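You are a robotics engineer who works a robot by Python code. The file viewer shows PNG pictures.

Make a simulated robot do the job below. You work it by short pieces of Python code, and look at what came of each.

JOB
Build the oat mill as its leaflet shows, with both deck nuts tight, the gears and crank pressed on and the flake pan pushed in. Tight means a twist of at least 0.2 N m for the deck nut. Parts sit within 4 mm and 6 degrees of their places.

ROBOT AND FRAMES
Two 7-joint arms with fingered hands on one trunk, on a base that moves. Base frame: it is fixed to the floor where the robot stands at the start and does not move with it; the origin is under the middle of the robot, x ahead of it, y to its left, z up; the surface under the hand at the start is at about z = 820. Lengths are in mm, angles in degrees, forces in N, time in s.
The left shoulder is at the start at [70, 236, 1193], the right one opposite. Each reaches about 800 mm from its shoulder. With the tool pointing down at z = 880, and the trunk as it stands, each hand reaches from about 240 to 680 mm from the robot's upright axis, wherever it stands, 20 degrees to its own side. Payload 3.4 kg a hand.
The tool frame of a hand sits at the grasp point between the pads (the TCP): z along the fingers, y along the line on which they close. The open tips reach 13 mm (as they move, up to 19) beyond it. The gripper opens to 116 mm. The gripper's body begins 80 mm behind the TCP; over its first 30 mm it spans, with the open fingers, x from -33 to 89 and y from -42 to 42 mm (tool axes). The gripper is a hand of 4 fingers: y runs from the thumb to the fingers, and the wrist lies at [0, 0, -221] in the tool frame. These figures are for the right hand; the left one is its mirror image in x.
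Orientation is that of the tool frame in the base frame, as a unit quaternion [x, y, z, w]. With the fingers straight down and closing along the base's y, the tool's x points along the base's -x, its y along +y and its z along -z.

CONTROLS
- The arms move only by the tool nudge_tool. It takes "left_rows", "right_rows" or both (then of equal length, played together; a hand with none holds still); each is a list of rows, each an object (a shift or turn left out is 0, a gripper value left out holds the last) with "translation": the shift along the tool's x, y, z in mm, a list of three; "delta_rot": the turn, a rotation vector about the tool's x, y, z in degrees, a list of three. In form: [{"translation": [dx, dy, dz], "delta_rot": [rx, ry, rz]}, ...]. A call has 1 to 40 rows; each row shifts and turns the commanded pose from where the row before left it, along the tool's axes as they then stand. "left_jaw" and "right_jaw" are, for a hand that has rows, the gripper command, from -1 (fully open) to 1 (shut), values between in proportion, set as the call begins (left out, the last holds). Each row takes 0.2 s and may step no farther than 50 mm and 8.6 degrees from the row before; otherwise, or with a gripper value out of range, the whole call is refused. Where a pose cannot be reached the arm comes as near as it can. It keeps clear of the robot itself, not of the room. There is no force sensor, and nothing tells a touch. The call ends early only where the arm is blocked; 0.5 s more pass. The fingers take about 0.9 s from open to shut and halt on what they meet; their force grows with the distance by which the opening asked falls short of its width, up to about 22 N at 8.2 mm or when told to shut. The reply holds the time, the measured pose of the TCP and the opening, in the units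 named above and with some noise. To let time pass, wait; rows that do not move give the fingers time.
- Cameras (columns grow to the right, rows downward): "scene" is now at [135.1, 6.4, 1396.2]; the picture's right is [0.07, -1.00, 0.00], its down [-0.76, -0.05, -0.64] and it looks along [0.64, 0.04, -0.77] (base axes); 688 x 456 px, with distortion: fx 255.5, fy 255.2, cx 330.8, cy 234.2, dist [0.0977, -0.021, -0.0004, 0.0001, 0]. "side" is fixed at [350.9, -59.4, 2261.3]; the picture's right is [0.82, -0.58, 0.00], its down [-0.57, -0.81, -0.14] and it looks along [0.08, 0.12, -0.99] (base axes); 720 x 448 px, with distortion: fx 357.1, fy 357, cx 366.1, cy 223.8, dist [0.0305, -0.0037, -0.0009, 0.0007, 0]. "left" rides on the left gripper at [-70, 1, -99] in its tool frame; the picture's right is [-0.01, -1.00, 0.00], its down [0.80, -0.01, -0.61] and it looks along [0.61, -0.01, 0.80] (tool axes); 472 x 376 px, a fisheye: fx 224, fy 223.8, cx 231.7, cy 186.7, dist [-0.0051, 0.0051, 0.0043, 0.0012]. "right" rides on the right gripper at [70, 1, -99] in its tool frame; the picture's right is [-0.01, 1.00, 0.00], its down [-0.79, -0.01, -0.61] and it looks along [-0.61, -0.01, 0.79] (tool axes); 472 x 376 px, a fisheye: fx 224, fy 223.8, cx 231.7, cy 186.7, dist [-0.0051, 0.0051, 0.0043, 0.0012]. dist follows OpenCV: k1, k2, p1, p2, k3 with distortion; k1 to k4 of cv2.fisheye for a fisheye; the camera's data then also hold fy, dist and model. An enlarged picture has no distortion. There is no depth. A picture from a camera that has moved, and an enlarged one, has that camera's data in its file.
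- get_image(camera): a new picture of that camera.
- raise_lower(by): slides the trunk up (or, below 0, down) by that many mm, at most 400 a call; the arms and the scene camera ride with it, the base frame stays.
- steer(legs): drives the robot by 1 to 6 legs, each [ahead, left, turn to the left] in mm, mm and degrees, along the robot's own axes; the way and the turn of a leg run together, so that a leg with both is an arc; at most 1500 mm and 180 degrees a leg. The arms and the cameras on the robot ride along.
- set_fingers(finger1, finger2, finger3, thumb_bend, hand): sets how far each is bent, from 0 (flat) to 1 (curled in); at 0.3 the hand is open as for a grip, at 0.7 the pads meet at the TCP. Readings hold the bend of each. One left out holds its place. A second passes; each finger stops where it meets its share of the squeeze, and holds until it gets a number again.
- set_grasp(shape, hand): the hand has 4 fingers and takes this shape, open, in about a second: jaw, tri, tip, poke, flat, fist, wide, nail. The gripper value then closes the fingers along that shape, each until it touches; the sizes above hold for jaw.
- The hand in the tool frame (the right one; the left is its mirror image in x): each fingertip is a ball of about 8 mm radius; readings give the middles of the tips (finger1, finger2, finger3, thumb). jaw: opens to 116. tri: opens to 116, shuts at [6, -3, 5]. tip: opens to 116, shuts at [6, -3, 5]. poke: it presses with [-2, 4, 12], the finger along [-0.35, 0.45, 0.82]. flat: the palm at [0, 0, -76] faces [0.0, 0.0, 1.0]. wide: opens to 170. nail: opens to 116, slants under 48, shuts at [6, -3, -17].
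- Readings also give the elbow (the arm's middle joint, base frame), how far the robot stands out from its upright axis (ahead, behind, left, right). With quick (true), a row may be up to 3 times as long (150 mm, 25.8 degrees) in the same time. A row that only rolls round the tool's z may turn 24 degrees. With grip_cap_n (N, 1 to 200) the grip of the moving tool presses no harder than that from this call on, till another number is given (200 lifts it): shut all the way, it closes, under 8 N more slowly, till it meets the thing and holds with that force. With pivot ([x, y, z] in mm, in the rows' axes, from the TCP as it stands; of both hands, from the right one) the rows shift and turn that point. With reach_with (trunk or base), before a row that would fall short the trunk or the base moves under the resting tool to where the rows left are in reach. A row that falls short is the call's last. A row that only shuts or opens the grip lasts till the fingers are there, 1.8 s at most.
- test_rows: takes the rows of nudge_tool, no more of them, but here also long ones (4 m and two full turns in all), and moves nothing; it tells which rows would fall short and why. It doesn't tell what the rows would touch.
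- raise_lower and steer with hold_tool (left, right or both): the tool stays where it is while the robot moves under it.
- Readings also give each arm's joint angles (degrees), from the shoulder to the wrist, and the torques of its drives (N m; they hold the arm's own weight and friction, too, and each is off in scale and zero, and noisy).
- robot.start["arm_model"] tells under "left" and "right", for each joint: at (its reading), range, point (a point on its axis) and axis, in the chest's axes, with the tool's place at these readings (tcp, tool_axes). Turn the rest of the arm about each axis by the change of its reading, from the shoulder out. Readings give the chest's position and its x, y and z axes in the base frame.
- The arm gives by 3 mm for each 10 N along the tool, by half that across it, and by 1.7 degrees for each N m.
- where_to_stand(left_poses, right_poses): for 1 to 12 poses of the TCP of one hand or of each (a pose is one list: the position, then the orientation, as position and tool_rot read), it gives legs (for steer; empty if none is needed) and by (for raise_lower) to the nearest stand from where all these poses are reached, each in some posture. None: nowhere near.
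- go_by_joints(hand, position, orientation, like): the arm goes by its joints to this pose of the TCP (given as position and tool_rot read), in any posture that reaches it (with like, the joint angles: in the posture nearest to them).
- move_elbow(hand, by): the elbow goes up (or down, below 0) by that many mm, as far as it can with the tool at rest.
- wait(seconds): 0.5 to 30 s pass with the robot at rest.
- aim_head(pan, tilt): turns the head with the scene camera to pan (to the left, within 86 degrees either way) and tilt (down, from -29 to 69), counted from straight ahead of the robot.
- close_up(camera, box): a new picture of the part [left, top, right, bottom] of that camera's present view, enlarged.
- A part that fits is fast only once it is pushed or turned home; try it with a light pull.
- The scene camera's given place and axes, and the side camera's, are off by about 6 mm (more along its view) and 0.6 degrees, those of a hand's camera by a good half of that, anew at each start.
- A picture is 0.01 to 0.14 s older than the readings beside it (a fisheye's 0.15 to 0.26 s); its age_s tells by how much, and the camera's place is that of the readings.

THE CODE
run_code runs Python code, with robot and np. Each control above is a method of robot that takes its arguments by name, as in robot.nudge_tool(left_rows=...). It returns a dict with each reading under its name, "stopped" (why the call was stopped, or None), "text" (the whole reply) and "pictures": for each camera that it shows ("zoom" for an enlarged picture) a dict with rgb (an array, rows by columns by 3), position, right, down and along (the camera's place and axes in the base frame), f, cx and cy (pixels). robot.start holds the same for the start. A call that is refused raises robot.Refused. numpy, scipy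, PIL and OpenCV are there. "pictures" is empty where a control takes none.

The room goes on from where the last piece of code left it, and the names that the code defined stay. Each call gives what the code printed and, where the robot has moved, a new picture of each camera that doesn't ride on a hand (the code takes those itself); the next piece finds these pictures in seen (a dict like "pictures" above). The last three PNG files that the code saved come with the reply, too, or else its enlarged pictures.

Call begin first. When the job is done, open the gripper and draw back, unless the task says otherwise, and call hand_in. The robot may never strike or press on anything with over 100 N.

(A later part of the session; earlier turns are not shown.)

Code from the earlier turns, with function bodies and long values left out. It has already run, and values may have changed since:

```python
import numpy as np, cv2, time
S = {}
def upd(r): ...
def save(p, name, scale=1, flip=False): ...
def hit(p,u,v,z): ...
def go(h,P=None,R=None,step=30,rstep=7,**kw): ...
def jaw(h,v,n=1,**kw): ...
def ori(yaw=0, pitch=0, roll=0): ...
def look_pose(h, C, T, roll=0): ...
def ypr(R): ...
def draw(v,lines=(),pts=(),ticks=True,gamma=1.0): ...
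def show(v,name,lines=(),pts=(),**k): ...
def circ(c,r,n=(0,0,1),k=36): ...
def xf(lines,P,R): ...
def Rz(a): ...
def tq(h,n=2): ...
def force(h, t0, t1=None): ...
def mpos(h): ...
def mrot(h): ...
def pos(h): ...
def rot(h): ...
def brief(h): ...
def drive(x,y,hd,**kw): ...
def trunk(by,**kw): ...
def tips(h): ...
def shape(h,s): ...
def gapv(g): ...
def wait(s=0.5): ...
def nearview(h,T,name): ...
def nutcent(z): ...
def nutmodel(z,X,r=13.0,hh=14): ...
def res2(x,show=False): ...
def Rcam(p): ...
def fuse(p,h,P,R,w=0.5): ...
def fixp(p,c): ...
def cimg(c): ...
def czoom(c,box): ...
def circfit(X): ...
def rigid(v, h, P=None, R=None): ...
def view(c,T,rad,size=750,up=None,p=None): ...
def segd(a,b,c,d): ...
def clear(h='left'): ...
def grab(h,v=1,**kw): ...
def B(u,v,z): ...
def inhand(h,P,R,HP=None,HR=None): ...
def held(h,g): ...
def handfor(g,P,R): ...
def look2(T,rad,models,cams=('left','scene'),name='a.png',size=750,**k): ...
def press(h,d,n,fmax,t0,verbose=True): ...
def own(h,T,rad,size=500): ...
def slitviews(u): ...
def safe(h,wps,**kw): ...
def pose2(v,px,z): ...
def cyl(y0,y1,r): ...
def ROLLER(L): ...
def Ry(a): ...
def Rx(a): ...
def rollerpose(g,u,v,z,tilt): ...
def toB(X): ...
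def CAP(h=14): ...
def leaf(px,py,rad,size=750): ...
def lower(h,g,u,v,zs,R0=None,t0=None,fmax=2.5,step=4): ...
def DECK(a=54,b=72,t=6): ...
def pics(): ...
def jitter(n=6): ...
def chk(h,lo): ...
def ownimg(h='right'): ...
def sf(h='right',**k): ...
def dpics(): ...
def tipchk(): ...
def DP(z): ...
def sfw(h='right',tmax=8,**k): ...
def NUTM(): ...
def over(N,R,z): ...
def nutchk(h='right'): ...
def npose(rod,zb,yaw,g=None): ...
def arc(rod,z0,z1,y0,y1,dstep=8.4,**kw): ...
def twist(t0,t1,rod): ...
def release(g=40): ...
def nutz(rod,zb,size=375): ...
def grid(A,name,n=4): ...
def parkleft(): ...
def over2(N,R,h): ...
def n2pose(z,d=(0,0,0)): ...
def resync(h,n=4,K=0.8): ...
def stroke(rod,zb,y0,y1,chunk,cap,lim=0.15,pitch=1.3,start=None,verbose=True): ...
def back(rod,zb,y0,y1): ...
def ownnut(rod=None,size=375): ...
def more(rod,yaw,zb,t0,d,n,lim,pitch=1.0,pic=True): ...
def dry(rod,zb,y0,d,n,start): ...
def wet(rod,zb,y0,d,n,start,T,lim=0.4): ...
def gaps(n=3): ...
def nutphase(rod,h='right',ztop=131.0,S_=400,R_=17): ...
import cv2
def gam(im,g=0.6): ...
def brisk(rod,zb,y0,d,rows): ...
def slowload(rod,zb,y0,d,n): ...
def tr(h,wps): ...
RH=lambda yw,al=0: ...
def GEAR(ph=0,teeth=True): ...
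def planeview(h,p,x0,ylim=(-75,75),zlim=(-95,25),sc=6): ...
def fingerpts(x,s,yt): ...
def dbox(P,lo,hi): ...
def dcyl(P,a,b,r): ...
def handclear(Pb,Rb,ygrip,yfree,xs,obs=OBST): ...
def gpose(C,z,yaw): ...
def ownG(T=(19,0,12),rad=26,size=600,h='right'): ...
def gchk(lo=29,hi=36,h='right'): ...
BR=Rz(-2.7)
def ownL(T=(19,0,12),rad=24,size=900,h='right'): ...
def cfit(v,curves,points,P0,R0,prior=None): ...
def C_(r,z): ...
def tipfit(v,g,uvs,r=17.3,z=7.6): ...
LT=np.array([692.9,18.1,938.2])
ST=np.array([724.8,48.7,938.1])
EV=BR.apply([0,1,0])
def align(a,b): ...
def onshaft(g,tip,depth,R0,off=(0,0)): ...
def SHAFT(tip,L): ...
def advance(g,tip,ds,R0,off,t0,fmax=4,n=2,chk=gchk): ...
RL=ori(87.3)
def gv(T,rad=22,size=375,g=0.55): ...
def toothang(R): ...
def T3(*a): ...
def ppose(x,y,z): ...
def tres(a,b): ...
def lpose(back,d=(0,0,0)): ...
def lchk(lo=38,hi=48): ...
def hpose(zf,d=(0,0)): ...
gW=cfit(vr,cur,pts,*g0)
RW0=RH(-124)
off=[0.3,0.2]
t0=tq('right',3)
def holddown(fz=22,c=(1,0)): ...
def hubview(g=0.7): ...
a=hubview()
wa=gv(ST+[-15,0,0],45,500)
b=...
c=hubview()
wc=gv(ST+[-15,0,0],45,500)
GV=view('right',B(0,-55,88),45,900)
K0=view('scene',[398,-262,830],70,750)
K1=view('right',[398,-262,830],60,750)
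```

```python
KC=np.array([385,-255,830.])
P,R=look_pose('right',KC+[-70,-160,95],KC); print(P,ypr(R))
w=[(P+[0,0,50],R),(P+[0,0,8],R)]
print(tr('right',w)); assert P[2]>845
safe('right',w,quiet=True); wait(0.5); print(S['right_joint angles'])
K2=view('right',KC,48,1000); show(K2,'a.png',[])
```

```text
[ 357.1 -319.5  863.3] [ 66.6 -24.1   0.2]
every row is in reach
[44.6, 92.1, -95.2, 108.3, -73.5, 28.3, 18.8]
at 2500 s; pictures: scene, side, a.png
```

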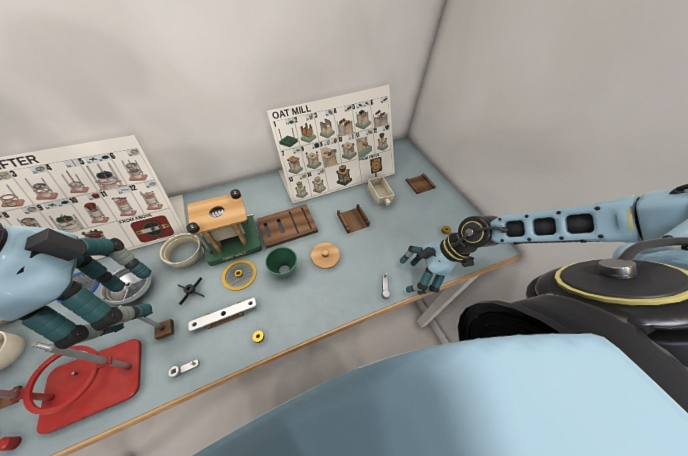

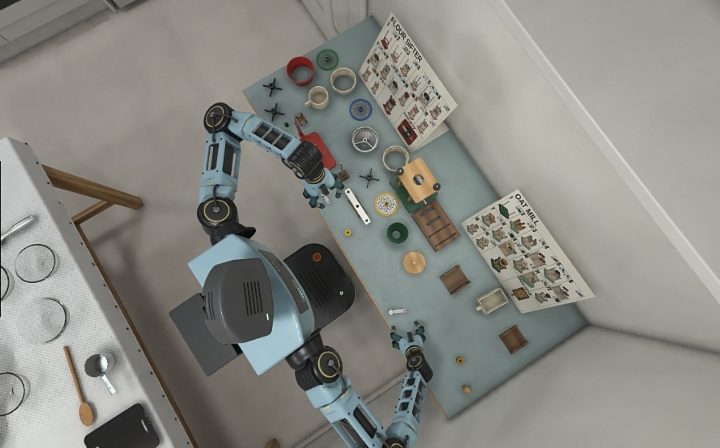

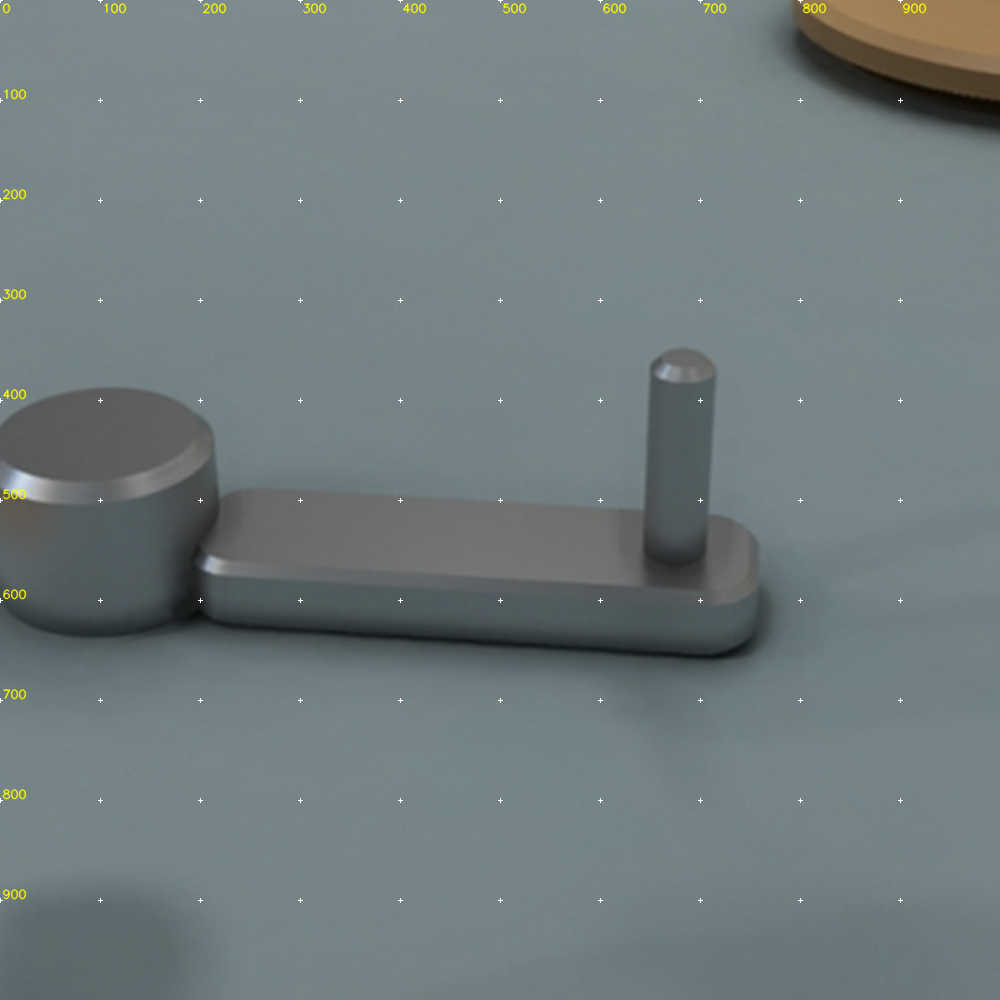

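```python
Hc=T3((K1,222,681),(K2,98,435)); Pc=T3((K1,393,351),(K2,683,358)); print(Hc,Pc,np.linalg.norm((Hc-Pc)[:2]))
yk=np.degrees(np.arctan2(*(Pc-Hc)[1::-1])); print(yk)
def CRANK(H=16,Lp=55,hp=26):
    return [circ([0,0,H],10),circ([0,0,H-1.2],11.1),circ([0,0,0],11.1),np.array([[10,8,6],[62,8,6],[62,-8,6],[10,-8,6],[10,8,6]],float),np.array([[10,8,0],[62,8,0],[62,-8,0],[10,-8,0],[10,8,0]],float),circ([Lp,0,hp],2.2),circ([Lp,0,6],3)]
KP=np.array([Hc[0],Hc[1],820.]); KR=Rz(yk)
show([K1,K2],'a.png',[xf(CRANK(),KP,KR)]) if False else save(np.hstack([draw(K1,[xf(CRANK(),KP,KR)]),cv2.resize(draw(K2,[xf(CRANK(),KP,KR)]),(750,750))]),'a.png')
w=[([400,-290,930],ori(20)),gpose(KP,900,yk),gpose(KP,835,yk)]
print(tr('right',w))
```

```text
[ 350.2 -239.5  836.7] [ 398.  -266.6  847.9] 54.939766964909296
-29.52621193186578
every row is in reach
at 2500 s; pictures: scene, side, a.png
```

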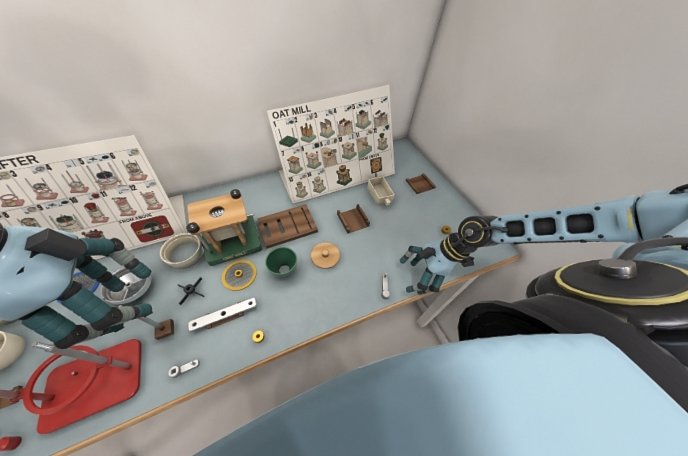

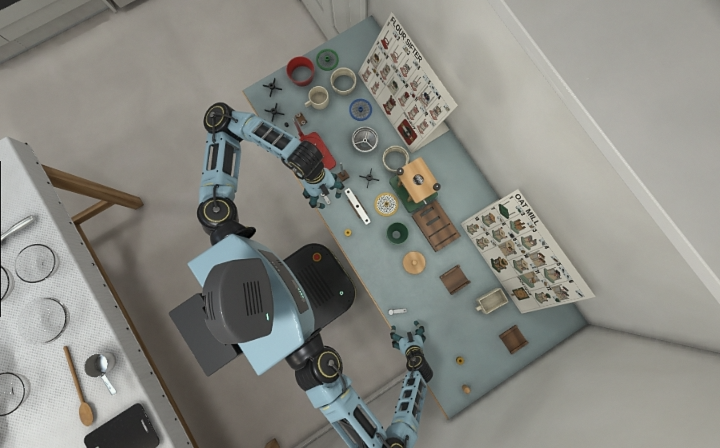

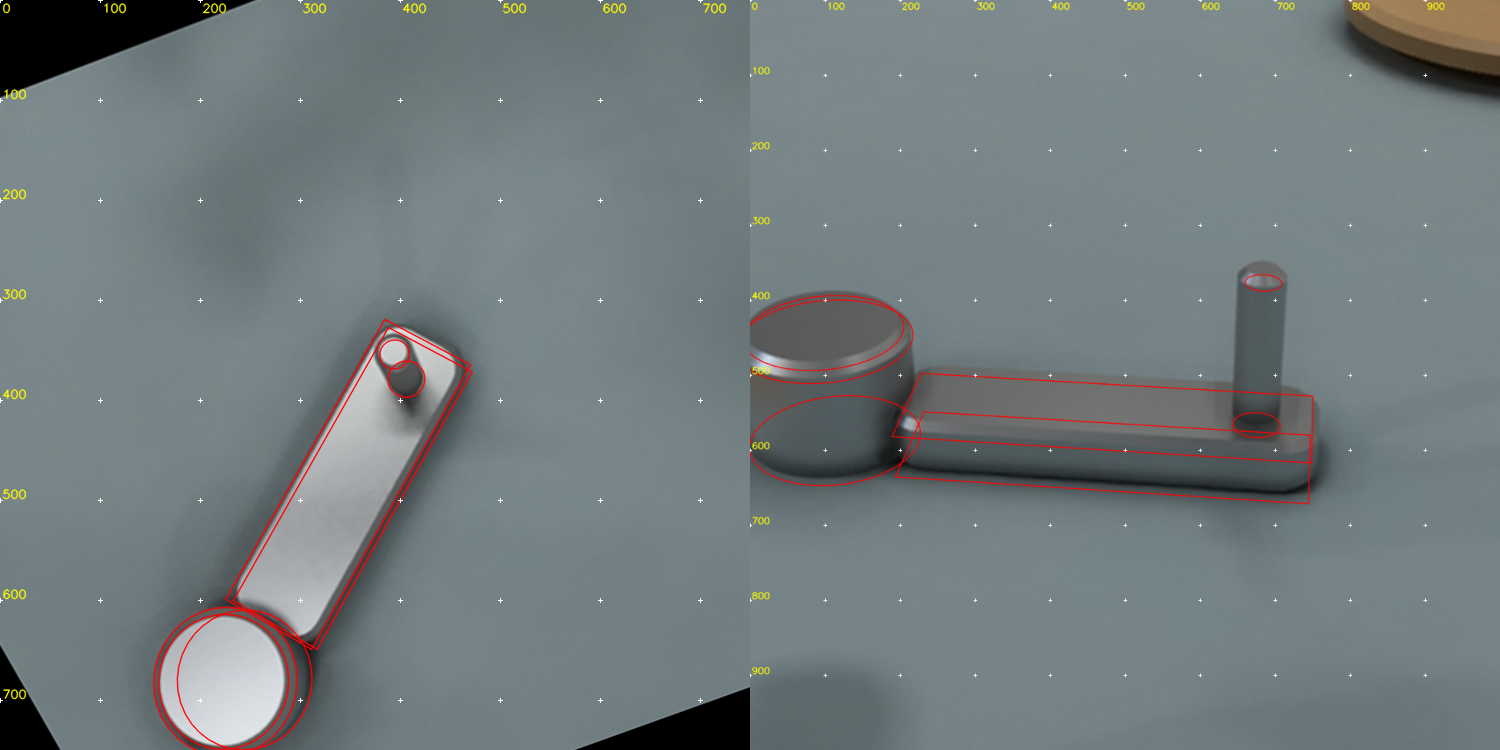

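```python
jaw('right',gapv(34),n=2,quiet=True)
safe('right',w[:2],quiet=True); print(S['right_joint angles'],S['right_elbow'])
go('right',*gpose(KP,872,yk),quiet=True); resync('right'); go('right',*gpose(KP,866,yk),quiet=True,touch=True); wait(0.5)
v=ownG((5,0,34),50,900); show(v,'a.png',[xf(CRANK(),KP,KR)]); print(S['right_joint angles'])
```

```text
[50.7, 78.1, -89.4, 124.3, -120.2, 64.4, 172.6] [181.3, -448.7, 1265.7]
[42.0, 74.4, -84.9, 118.9, -123.9, 61.6, 172.6]
at 2509 s; pictures: scene, side, a.png
```

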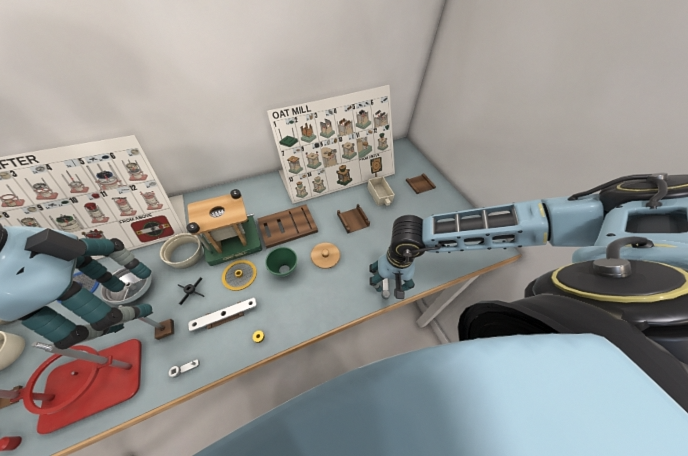

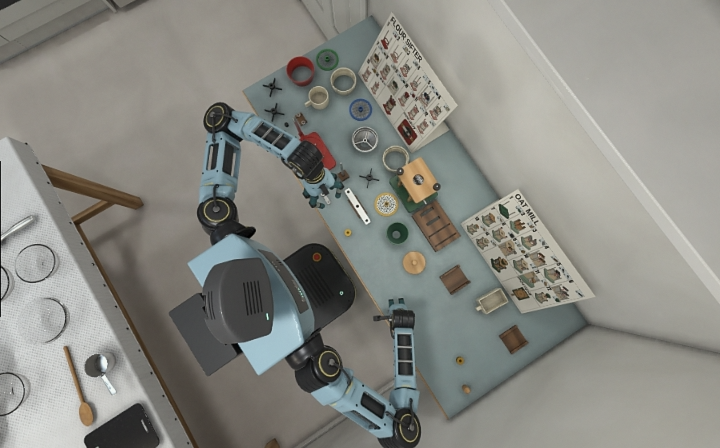

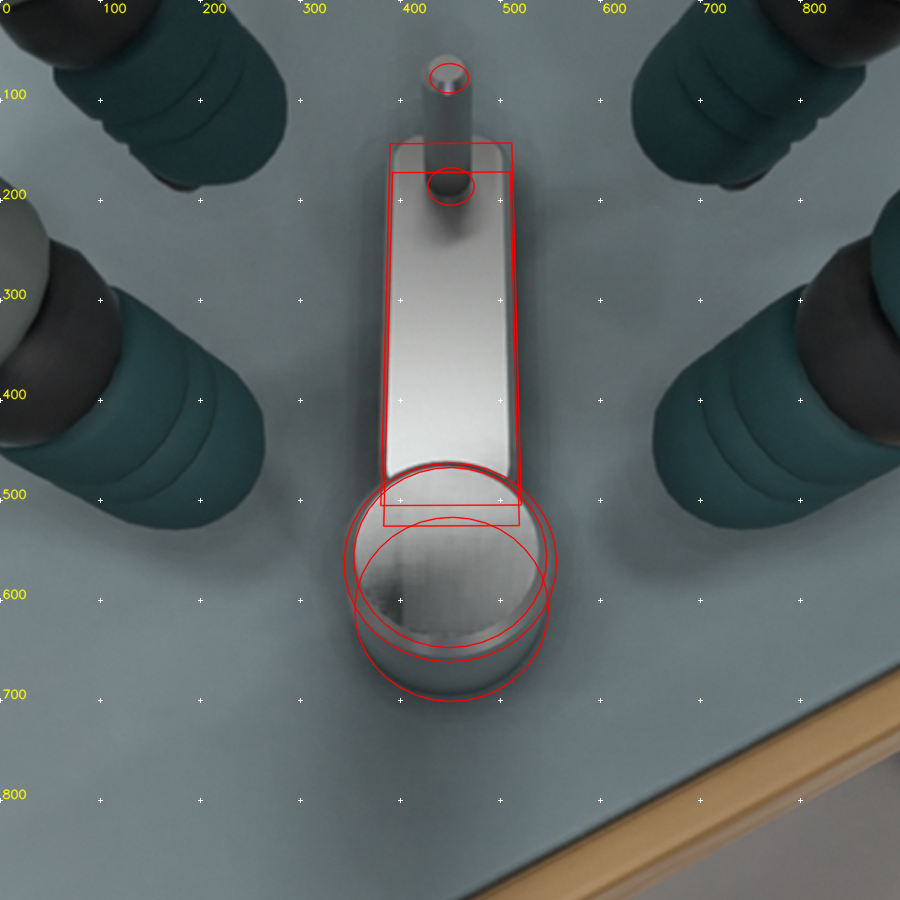

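```python
KP2=KP+rot('right').apply([-0.3,1.0,0]); KP2[2]=820
go('right',*gpose(KP2,845,yk),step=8,quiet=True,touch=True); t0=tq('right',2)
go('right',*gpose(KP2,835.0,yk),step=4,quiet=True,touch=True); print(force('right',t0,tq('right',2)),mpos('right')-pos('right'),S['right_joint angles'])
a=ownG((8,0,8),36,600)
jaw('right',gapv(28),n=2,quiet=True,touch=True,grip_cap_n=16)
sfw(finger1=1.0,thumb_bend=1.0); wait(1.0); print(S['right_fingertips'],S['right_bend'])
b=ownG((8,0,8),36,600); show([a,b],'a.png',[])
```

```text
(array([ 0. ,  0.1, -0.8]), 0.0) [ 0.7 -2.6  0.9] [39.7, 70.4, -85.8, 113.2, -126.2, 58.6, 172.5]
{'finger1': 1.0, 'thumb_bend': 1.0} -> [[19.4, 28.6, 6.2], [-19.5, 22.7, 3.6], [-18.8, -21.6, 5.1], [18.9, -1.5, -5.9]] [0.56, 0.6, 0.6, 0.67]
[[19.4, 28.6, 6.2], [-19.5, 22.7, 3.6], [-18.8, -21.6, 5.1], [18.9, -1.5, -5.9]] [0.56, 0.6, 0.6, 0.67]
at 2518 s; pictures: scene, side, a.png
```

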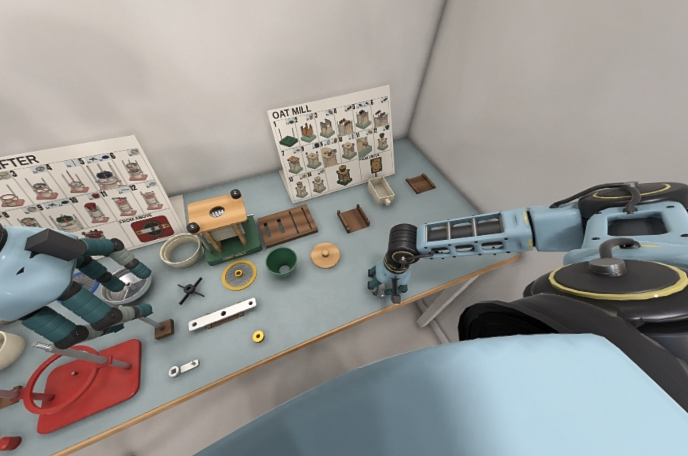

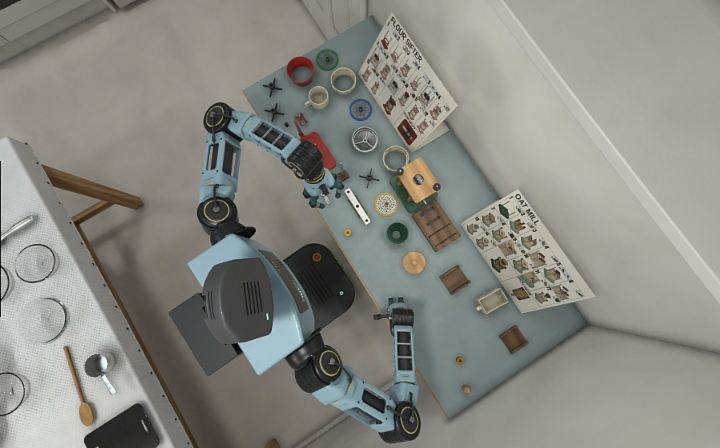

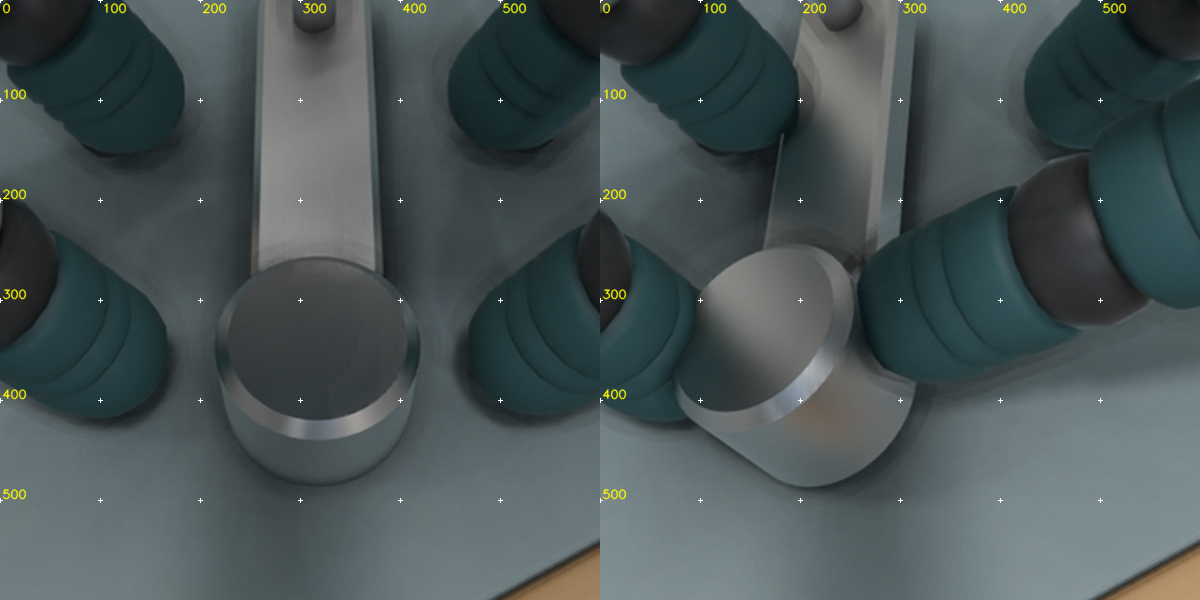

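```python
jaw('right',gapv(52),n=5,quiet=True,touch=True); wait(0.5); print(S['right_fingertips'])
a=ownG((0,0,8),50,750); show(a,'a.png',[xf(CRANK(),KP,KR)])
```

```text
[[19.0, 34.3, 5.0], [-19.0, 34.1, 4.2], [-18.9, -32.8, 5.3], [19.0, -34.4, 4.8]]
at 2520 s; pictures: scene, side, a.png
```

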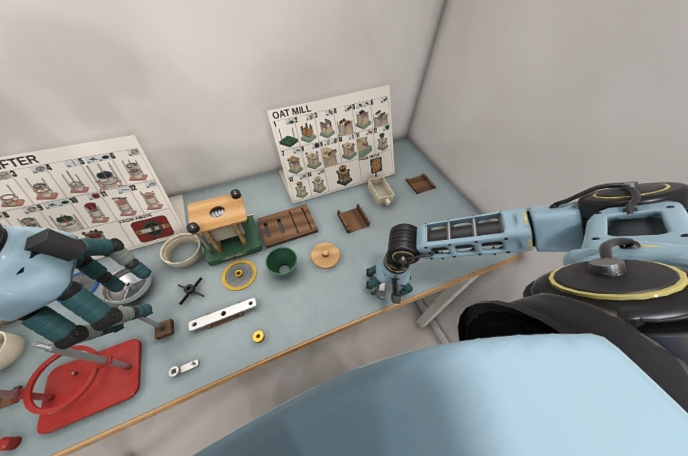

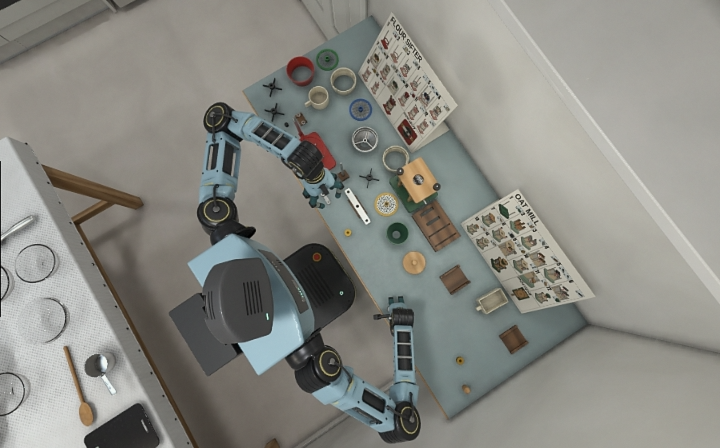

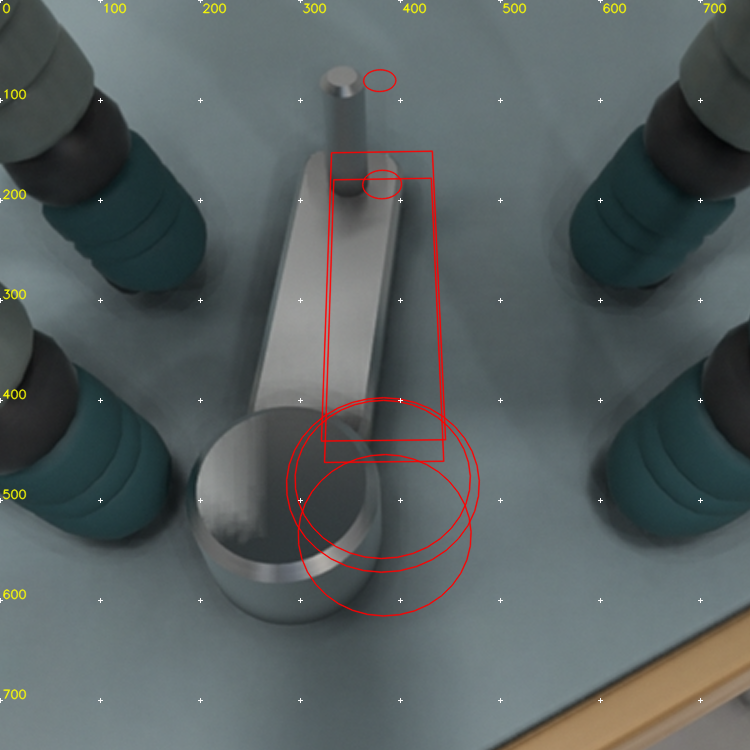

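```python
Hc=hit(a,281,485,836.3); Pc=hit(a,342,76,846.8); yk2=np.degrees(np.arctan2(*(Pc-Hc)[1::-1])); print(Hc,Pc,yk2,np.linalg.norm((Hc-Pc)[:2]))
KP=np.array([Hc[0],Hc[1],820.]); KR=Rz(yk2); yk=max(yk2,-31)
KP2=KP+rot('right').apply([0,0.8,0]); KP2[2]=820
go('right',*gpose(KP2,838,yk),step=4,rstep=3,quiet=True,touch=True); jaw('right',gapv(30),n=2,quiet=True,touch=True); resync('right')
go('right',*gpose(KP2,835,yk),step=4,quiet=True,touch=True); wait(0.5); print(mpos('right')-pos('right'),S['right_joint angles'],S['right_fingertips'])
a=ownG((8,0,8),36,600); show(a,'a.png',[xf(CRANK(),KP,KR)])
```

```text
[ 354.7 -228.9  836.3] [ 400.5 -262.2  846.8] -36.013283113866976 56.64959471473945
[-0.8  0.3  1.1] [29.3, 68.0, -73.6, 113.6, -128.5, 63.0, 173.1] [[18.3, 23.3, 5.6], [-18.8, 23.3, 3.8], [-18.5, -23.4, 4.3], [19.2, -22.9, 5.1]]
at 2526 s; pictures: scene, side, a.png
```

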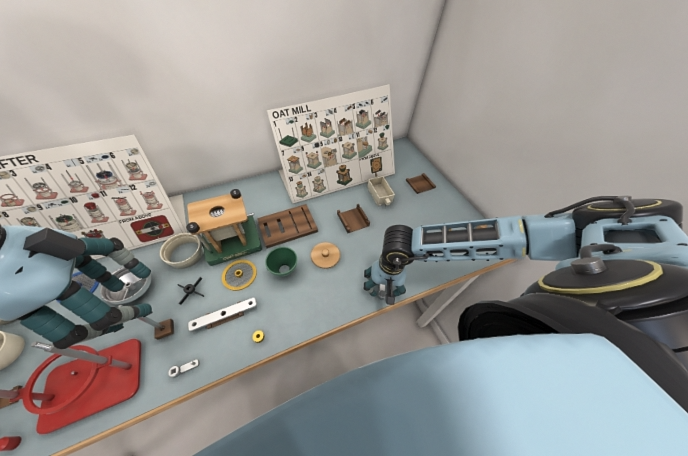

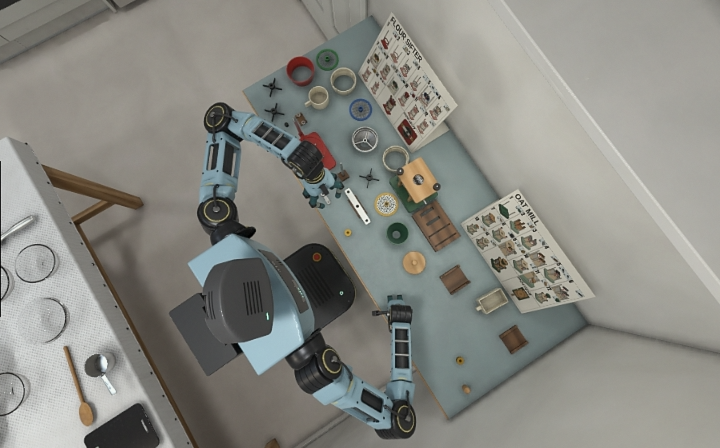

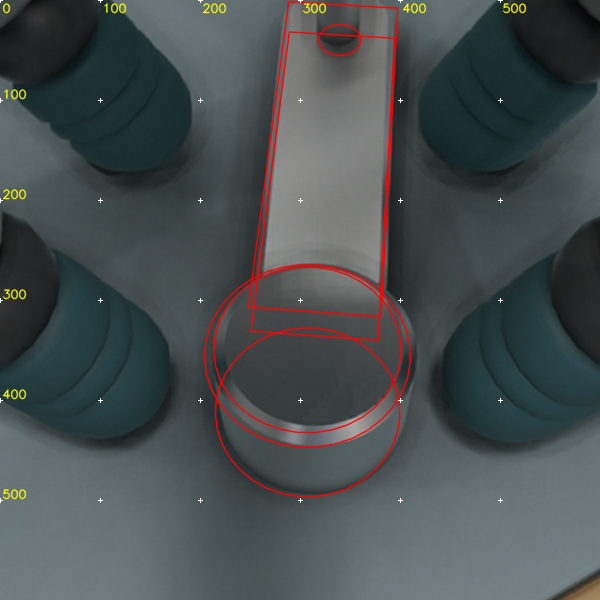

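```python
grab('right',grip_cap_n=14); a=ownG((5,0,8),42,500)
go('right',*gpose(KP2,843,yk),step=3,quiet=True,touch=True); wait(0.5); print(S['right_fingertips']); b=ownG((5,0,8),42,500)
go('right',*gpose(KP2+[20,0,0],852,yk+10),step=5,rstep=3,quiet=True,touch=True); wait(1.0); print(S['right_fingertips']); c=ownG((5,0,8),42,500)
show([a,b,c],'a.png',[])
```

```text
gap 16.1 [[19.5, 16.6, 4.3], [-18.6, 8.1, 2.2], [-19.6, -8.0, 3.3], [19.4, -14.6, 3.9]] meas-p [-1.4  0.9  2.3]
[[19.5, 16.6, 4.3], [-18.8, 8.2, 2.9], [-19.0, -7.7, 2.7], [19.4, -14.6, 3.9]]
[[19.5, 16.6, 4.3], [-18.8, 8.2, 2.9], [-19.0, -7.7, 2.7], [19.4, -14.6, 3.9]]
at 2533 s; pictures: scene, side, a.png
```

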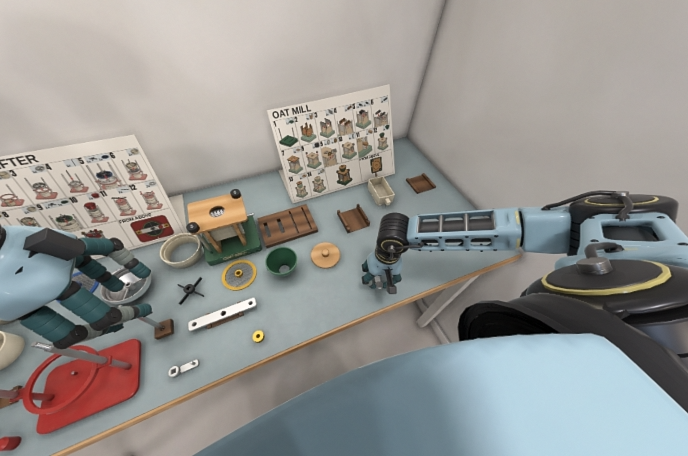

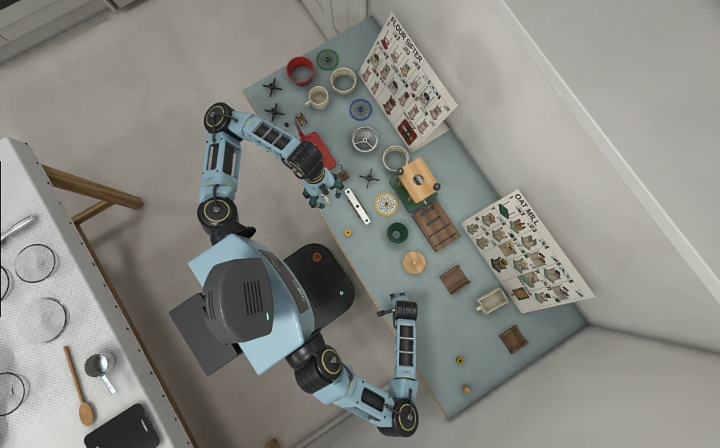

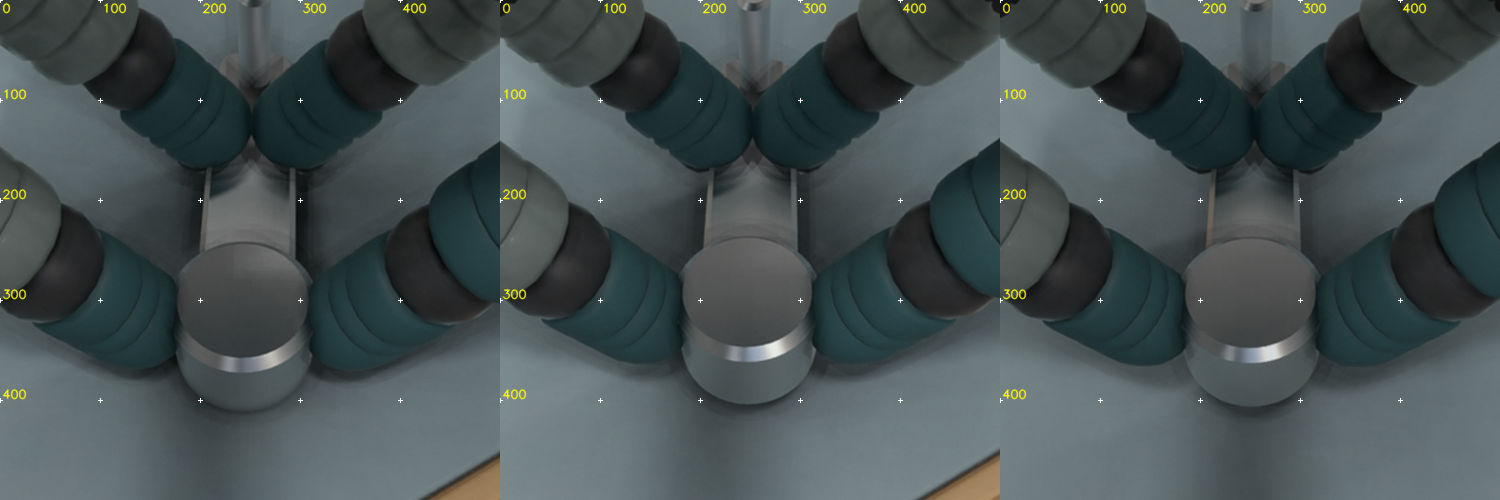

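```python
kchk=lambda:gchk(27,38)
safe('right',[([400,-290,880],ori(0)),([400,-390,890],ori(10))],step=15,rstep=4,quiet=True); print(kchk(),S['right_joint angles'])
drive(315,140,0); upd(robot.aim_head(pan=4,tilt=52)); print(kchk(),clear('left')); a=ownG((5,0,8),42,500)
safe('right',[([660,-220,915],Rx(30)*ori(0)),([680,-150,930],BR*Rx(70)*ori(-10))],step=14,rstep=4,quiet=True); print(kchk()); b=ownG((5,0,8),42,500)
safe('right',[(B(-15,-165,80),RH(-45)),(B(-15,-160,69),RH(-90))],step=14,rstep=4,quiet=True); print(kchk(),S['right_joint angles']); c=ownG((5,0,8),42,500)
show([a,b,c],'a.png',[])
```

```text
31.2 [34.1, 85.7, -69.6, 104.2, -104.0, 57.0, 102.0]
robot [316.1 141.9  -0. ] None out [408.0, 263.0, 533.0, 566.0]
right p=[ 667.7 -299.2  890.6] meas-p=[0. 0. 0.] ypr=[ 9.9  0.2 -0.1] dR=[0. 0. 0.] gap=16.4 j=[34, 86, -70, 104, -104, 57, 102] elbow=[421, -366, 1283]
left p=[ 660.9  291.7 1188.4] meas-p=[0. 0. 0.] ypr=[89.2 14.9  0.3] dR=[0. 0. 0.] gap=40.2 j=[72, 60, -52, 132, -77, 98, 71] elbow=[539, 606, 1286]
31.8 [161, 185, 187]
30.6
30.6 [28.6, 52.1, -77.0, 62.9, -6.1, 78.3, 129.8]
at 2550 s; pictures: scene, side, a.png
```

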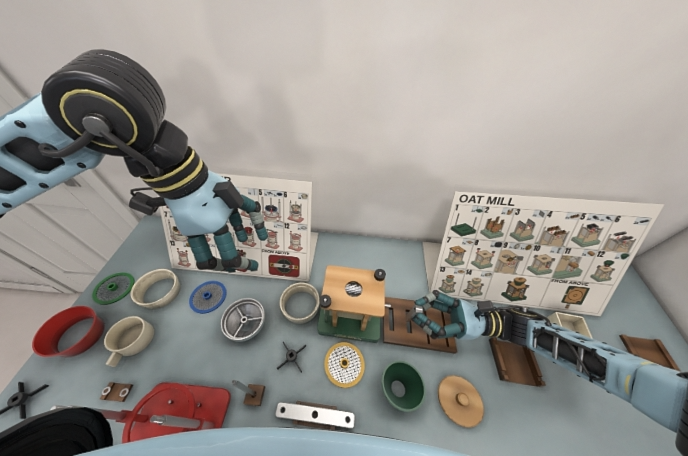

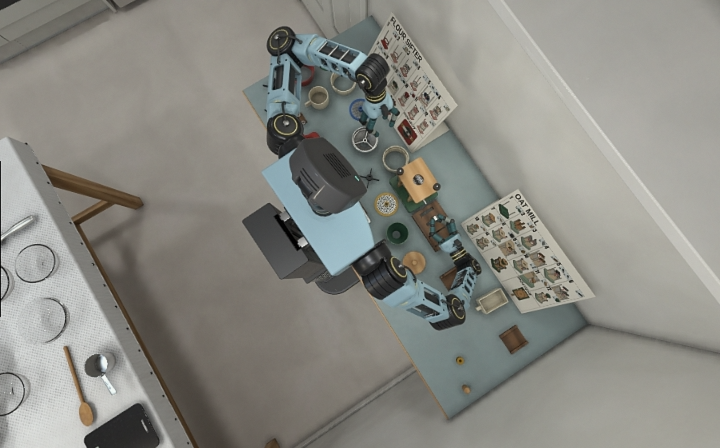

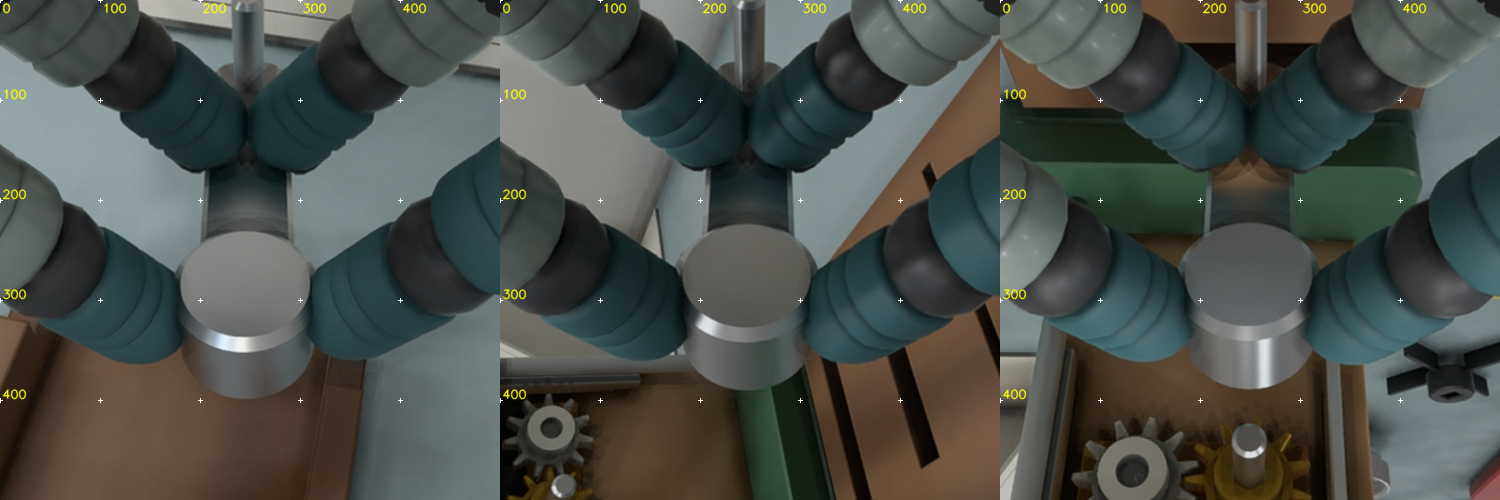

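```python
v=ownL((0,0,4),42,1000); vr=rigid(v,'right')
g0=(np.array([18,0,14.5]),ori(0).inv())
show(vr,'a.png',[xf(CRANK(hp=26.5),*g0)])
```

```text
at 2550 s; pictures: a.png
```

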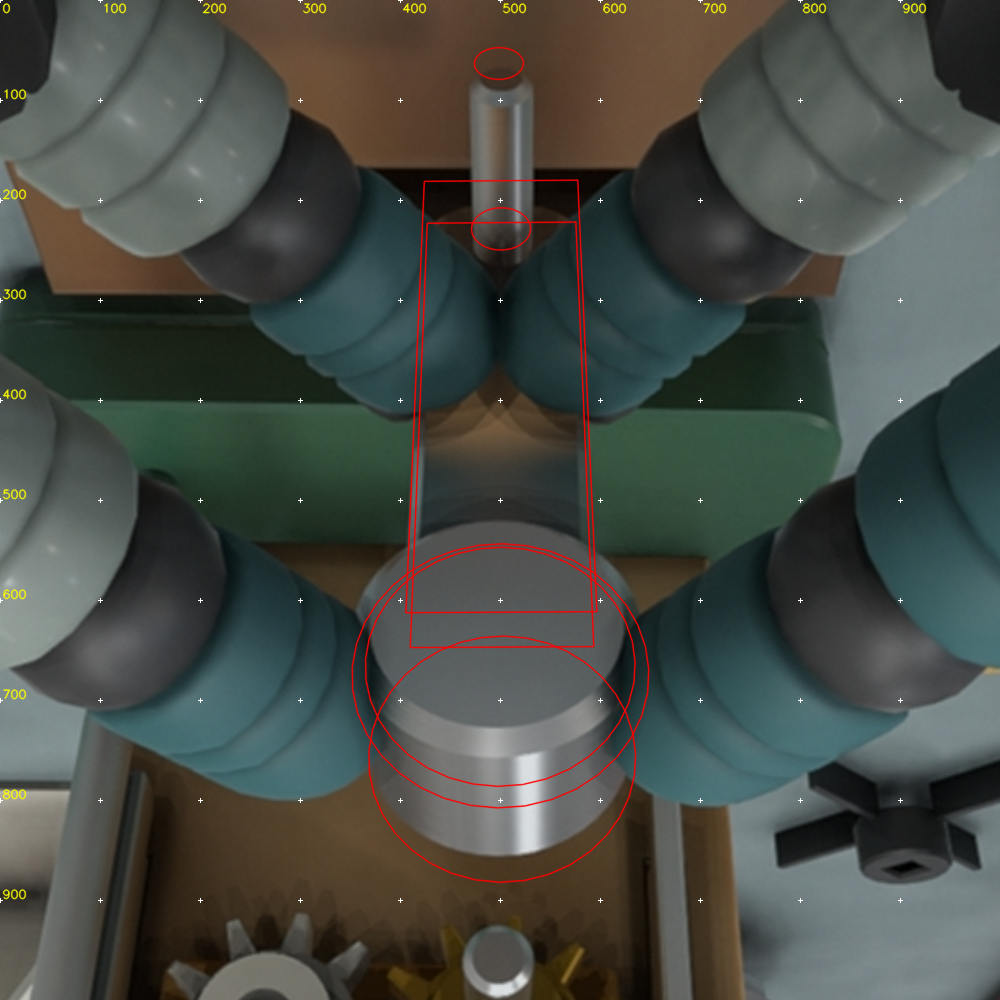

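```python
cur=[(C_(9.6,16),[(498,520),(498,727),(371,622),(625,622)]),(C_(11,14.6),[(495,758),(356,622),(639,622)]),(C_(11,0.3),[(497,856),(420,834),(575,834)]),
     (circ([55,0,6],3,(0,0,1),60),[(501,266)]),(np.array([[62,-8,5.5],[62,8,5.5]]),[(501,205)])]
pts=[(np.array([55,0,26.7]),np.array([501,80.]))]
gK=cfit(vr,cur,pts,*g0)
print(gK[0],gK[1].apply([0,0,1]).round(3).tolist(),gK[1].apply([1,0,0]).round(3).tolist())
show(vr,'a.png',[xf(CRANK(hp=26.7),*gK)])
P,R=onshaft(gK,LT,-20,RH(-90)); print(P,BR.inv().apply(R.apply([0,0,1])),tr('right',[(P,R)]))
```

```text
rms 2.76 x [-1.3  0.3 -0.9 -0.8  5.6  0.2]
[16.7  0.4 13.6] [-0.098, -0.014, -0.995] [-0.995, -0.003, 0.098]
[691.1 -17.  922.9] [-0.   1.  -0.1] every row is in reach
at 2550 s; pictures: scene, side, a.png
```

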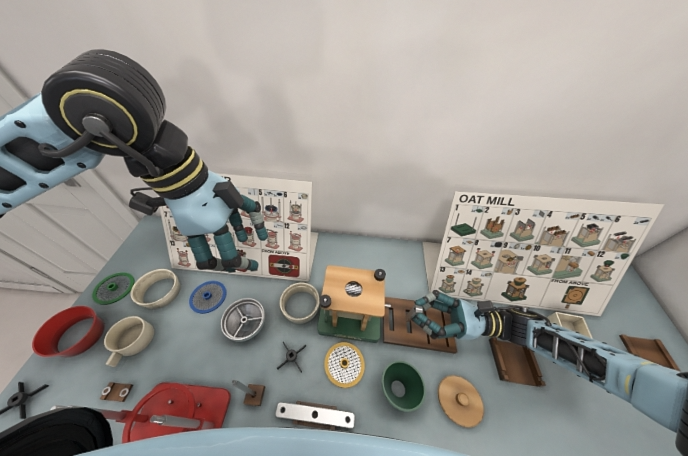

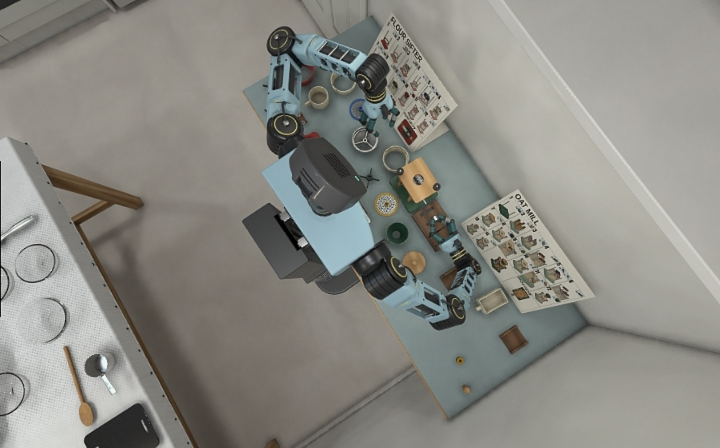

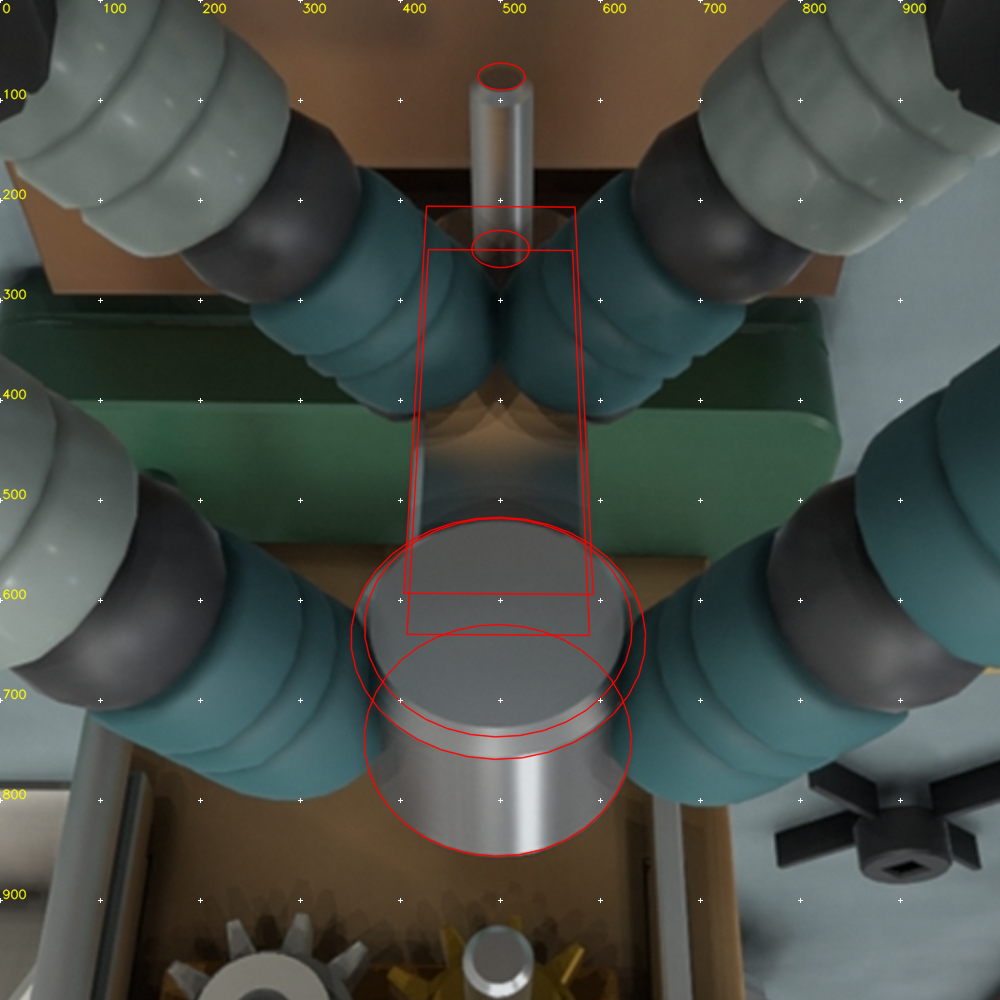

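```python
safe('left',[([700,200,1120],ori(88,10)),(B(1,0,165),RL)],quiet=True); print(clear('left'))
RK0=RH(-90)
go('right',*onshaft(gK,LT,-35,RK0),step=6,rstep=2,quiet=True,touch=True); resync('right'); go('right',*onshaft(gK,LT,-32,RK0),quiet=True,touch=True); wait(0.5); print(kchk())
a=view('right',LT,30,750)
go('right',*onshaft(gK,LT,-8,RK0),step=5,quiet=True,touch=True); wait(0.5)
b=view('scene',LT+[0,-10,-8],40,750)
show([a,b],'a.png',[SHAFT(LT,27.7),xf(CRANK(hp=26.7),*held('right',gK))]); print(mpos('right')-pos('right'))
```

```text
[142, 186, 233]
31.6
[ 0.2  2.2 -0. ]
at 2560 s; pictures: scene, side, a.png
```

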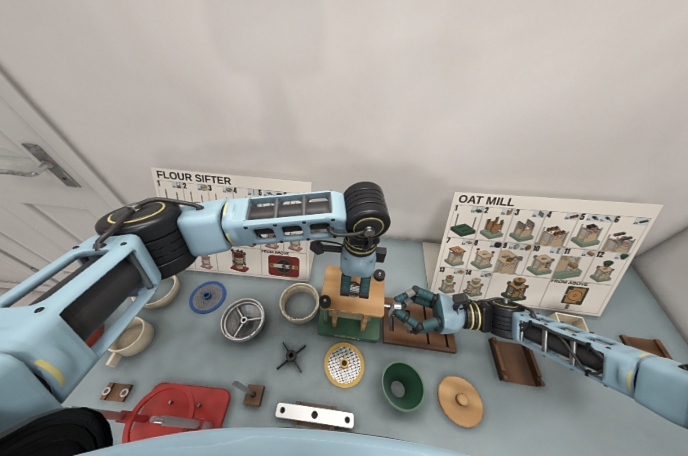

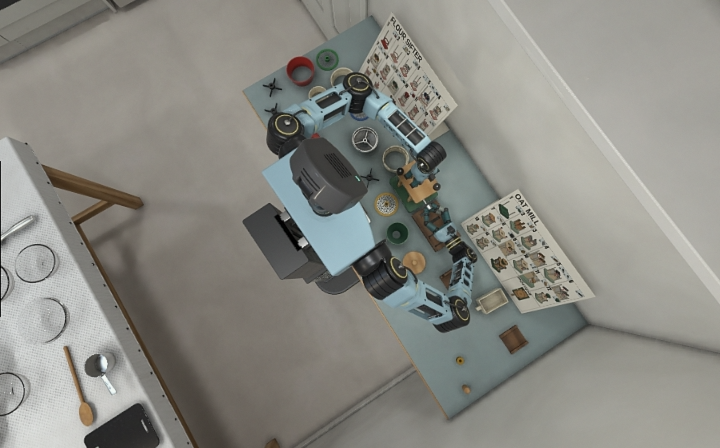

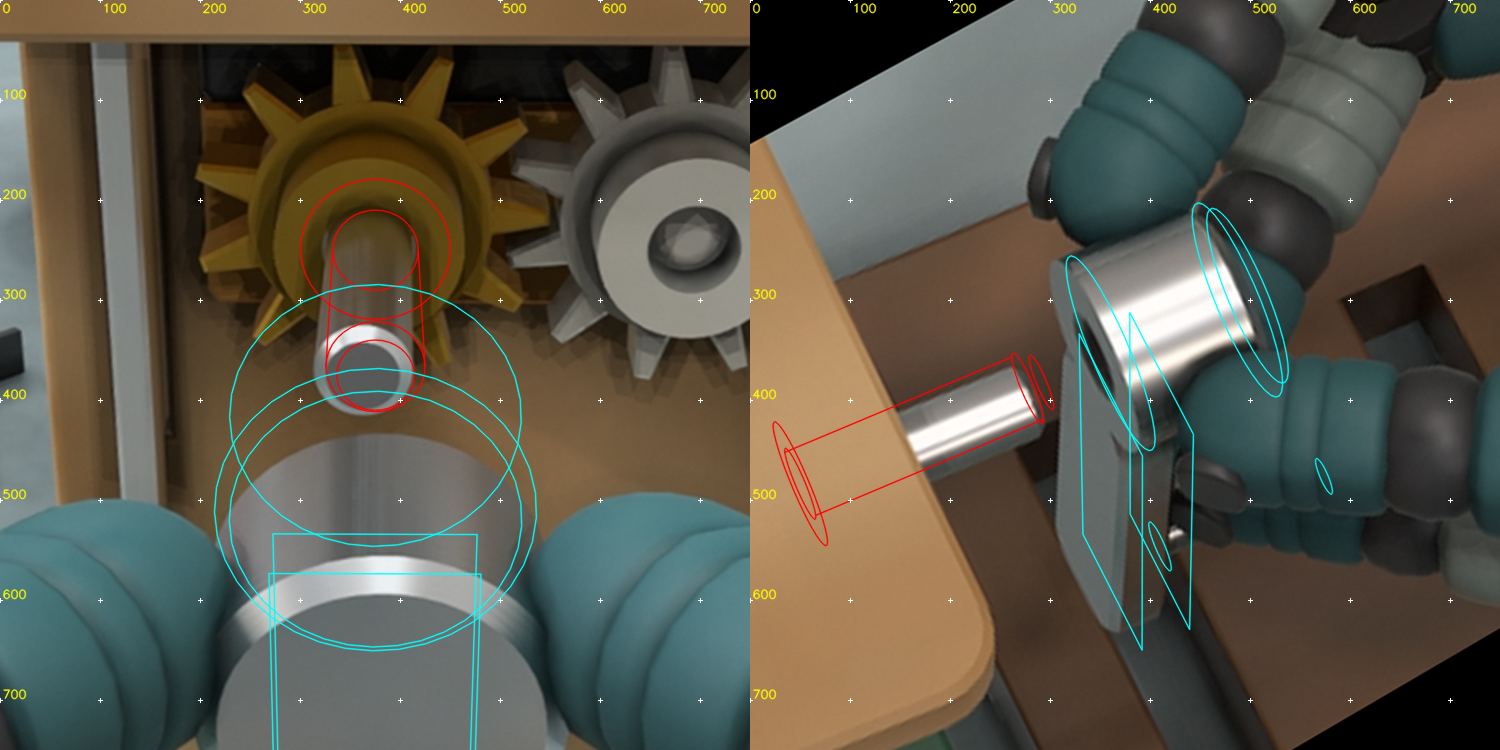

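```python
offK=[-1.5,-0.2]
resync('right'); go('right',*onshaft(gK,LT,-5,RK0,offK),step=3,quiet=True,touch=True); t0=tq('right',3)
a=view('scene',LT+[0,-5,-5],30,500); A=[draw(a)]
for ds in ([-2,0,2],[4,7]):
    dd_,blk=advance(gK,LT,ds,RK0,offK,t0,fmax=2.5,chk=kchk)
    A.append(draw(view('scene',LT+[0,-5,-5],30,500)))
    if blk: break
save(np.hstack(A),'a.png')
```

```text
-2 [-0.  -0.3  0.1] [ 0.9 -0.2  0.6] 31.9
0 [-0.  -0.1  0.1] [ 0.5 -0.4  1. ] 31.9
2 [-0.1  0.1  0. ] [ 0.4 -1.   0.7] 31.9
4 [-0.1  0.5  0.1] [-0.5  0.   0.8] 31.9
7 [-0.1  0.   0.2] [ 0.6  0.2 -0.3] 32.2
at 2574 s; pictures: scene, side, a.png
```

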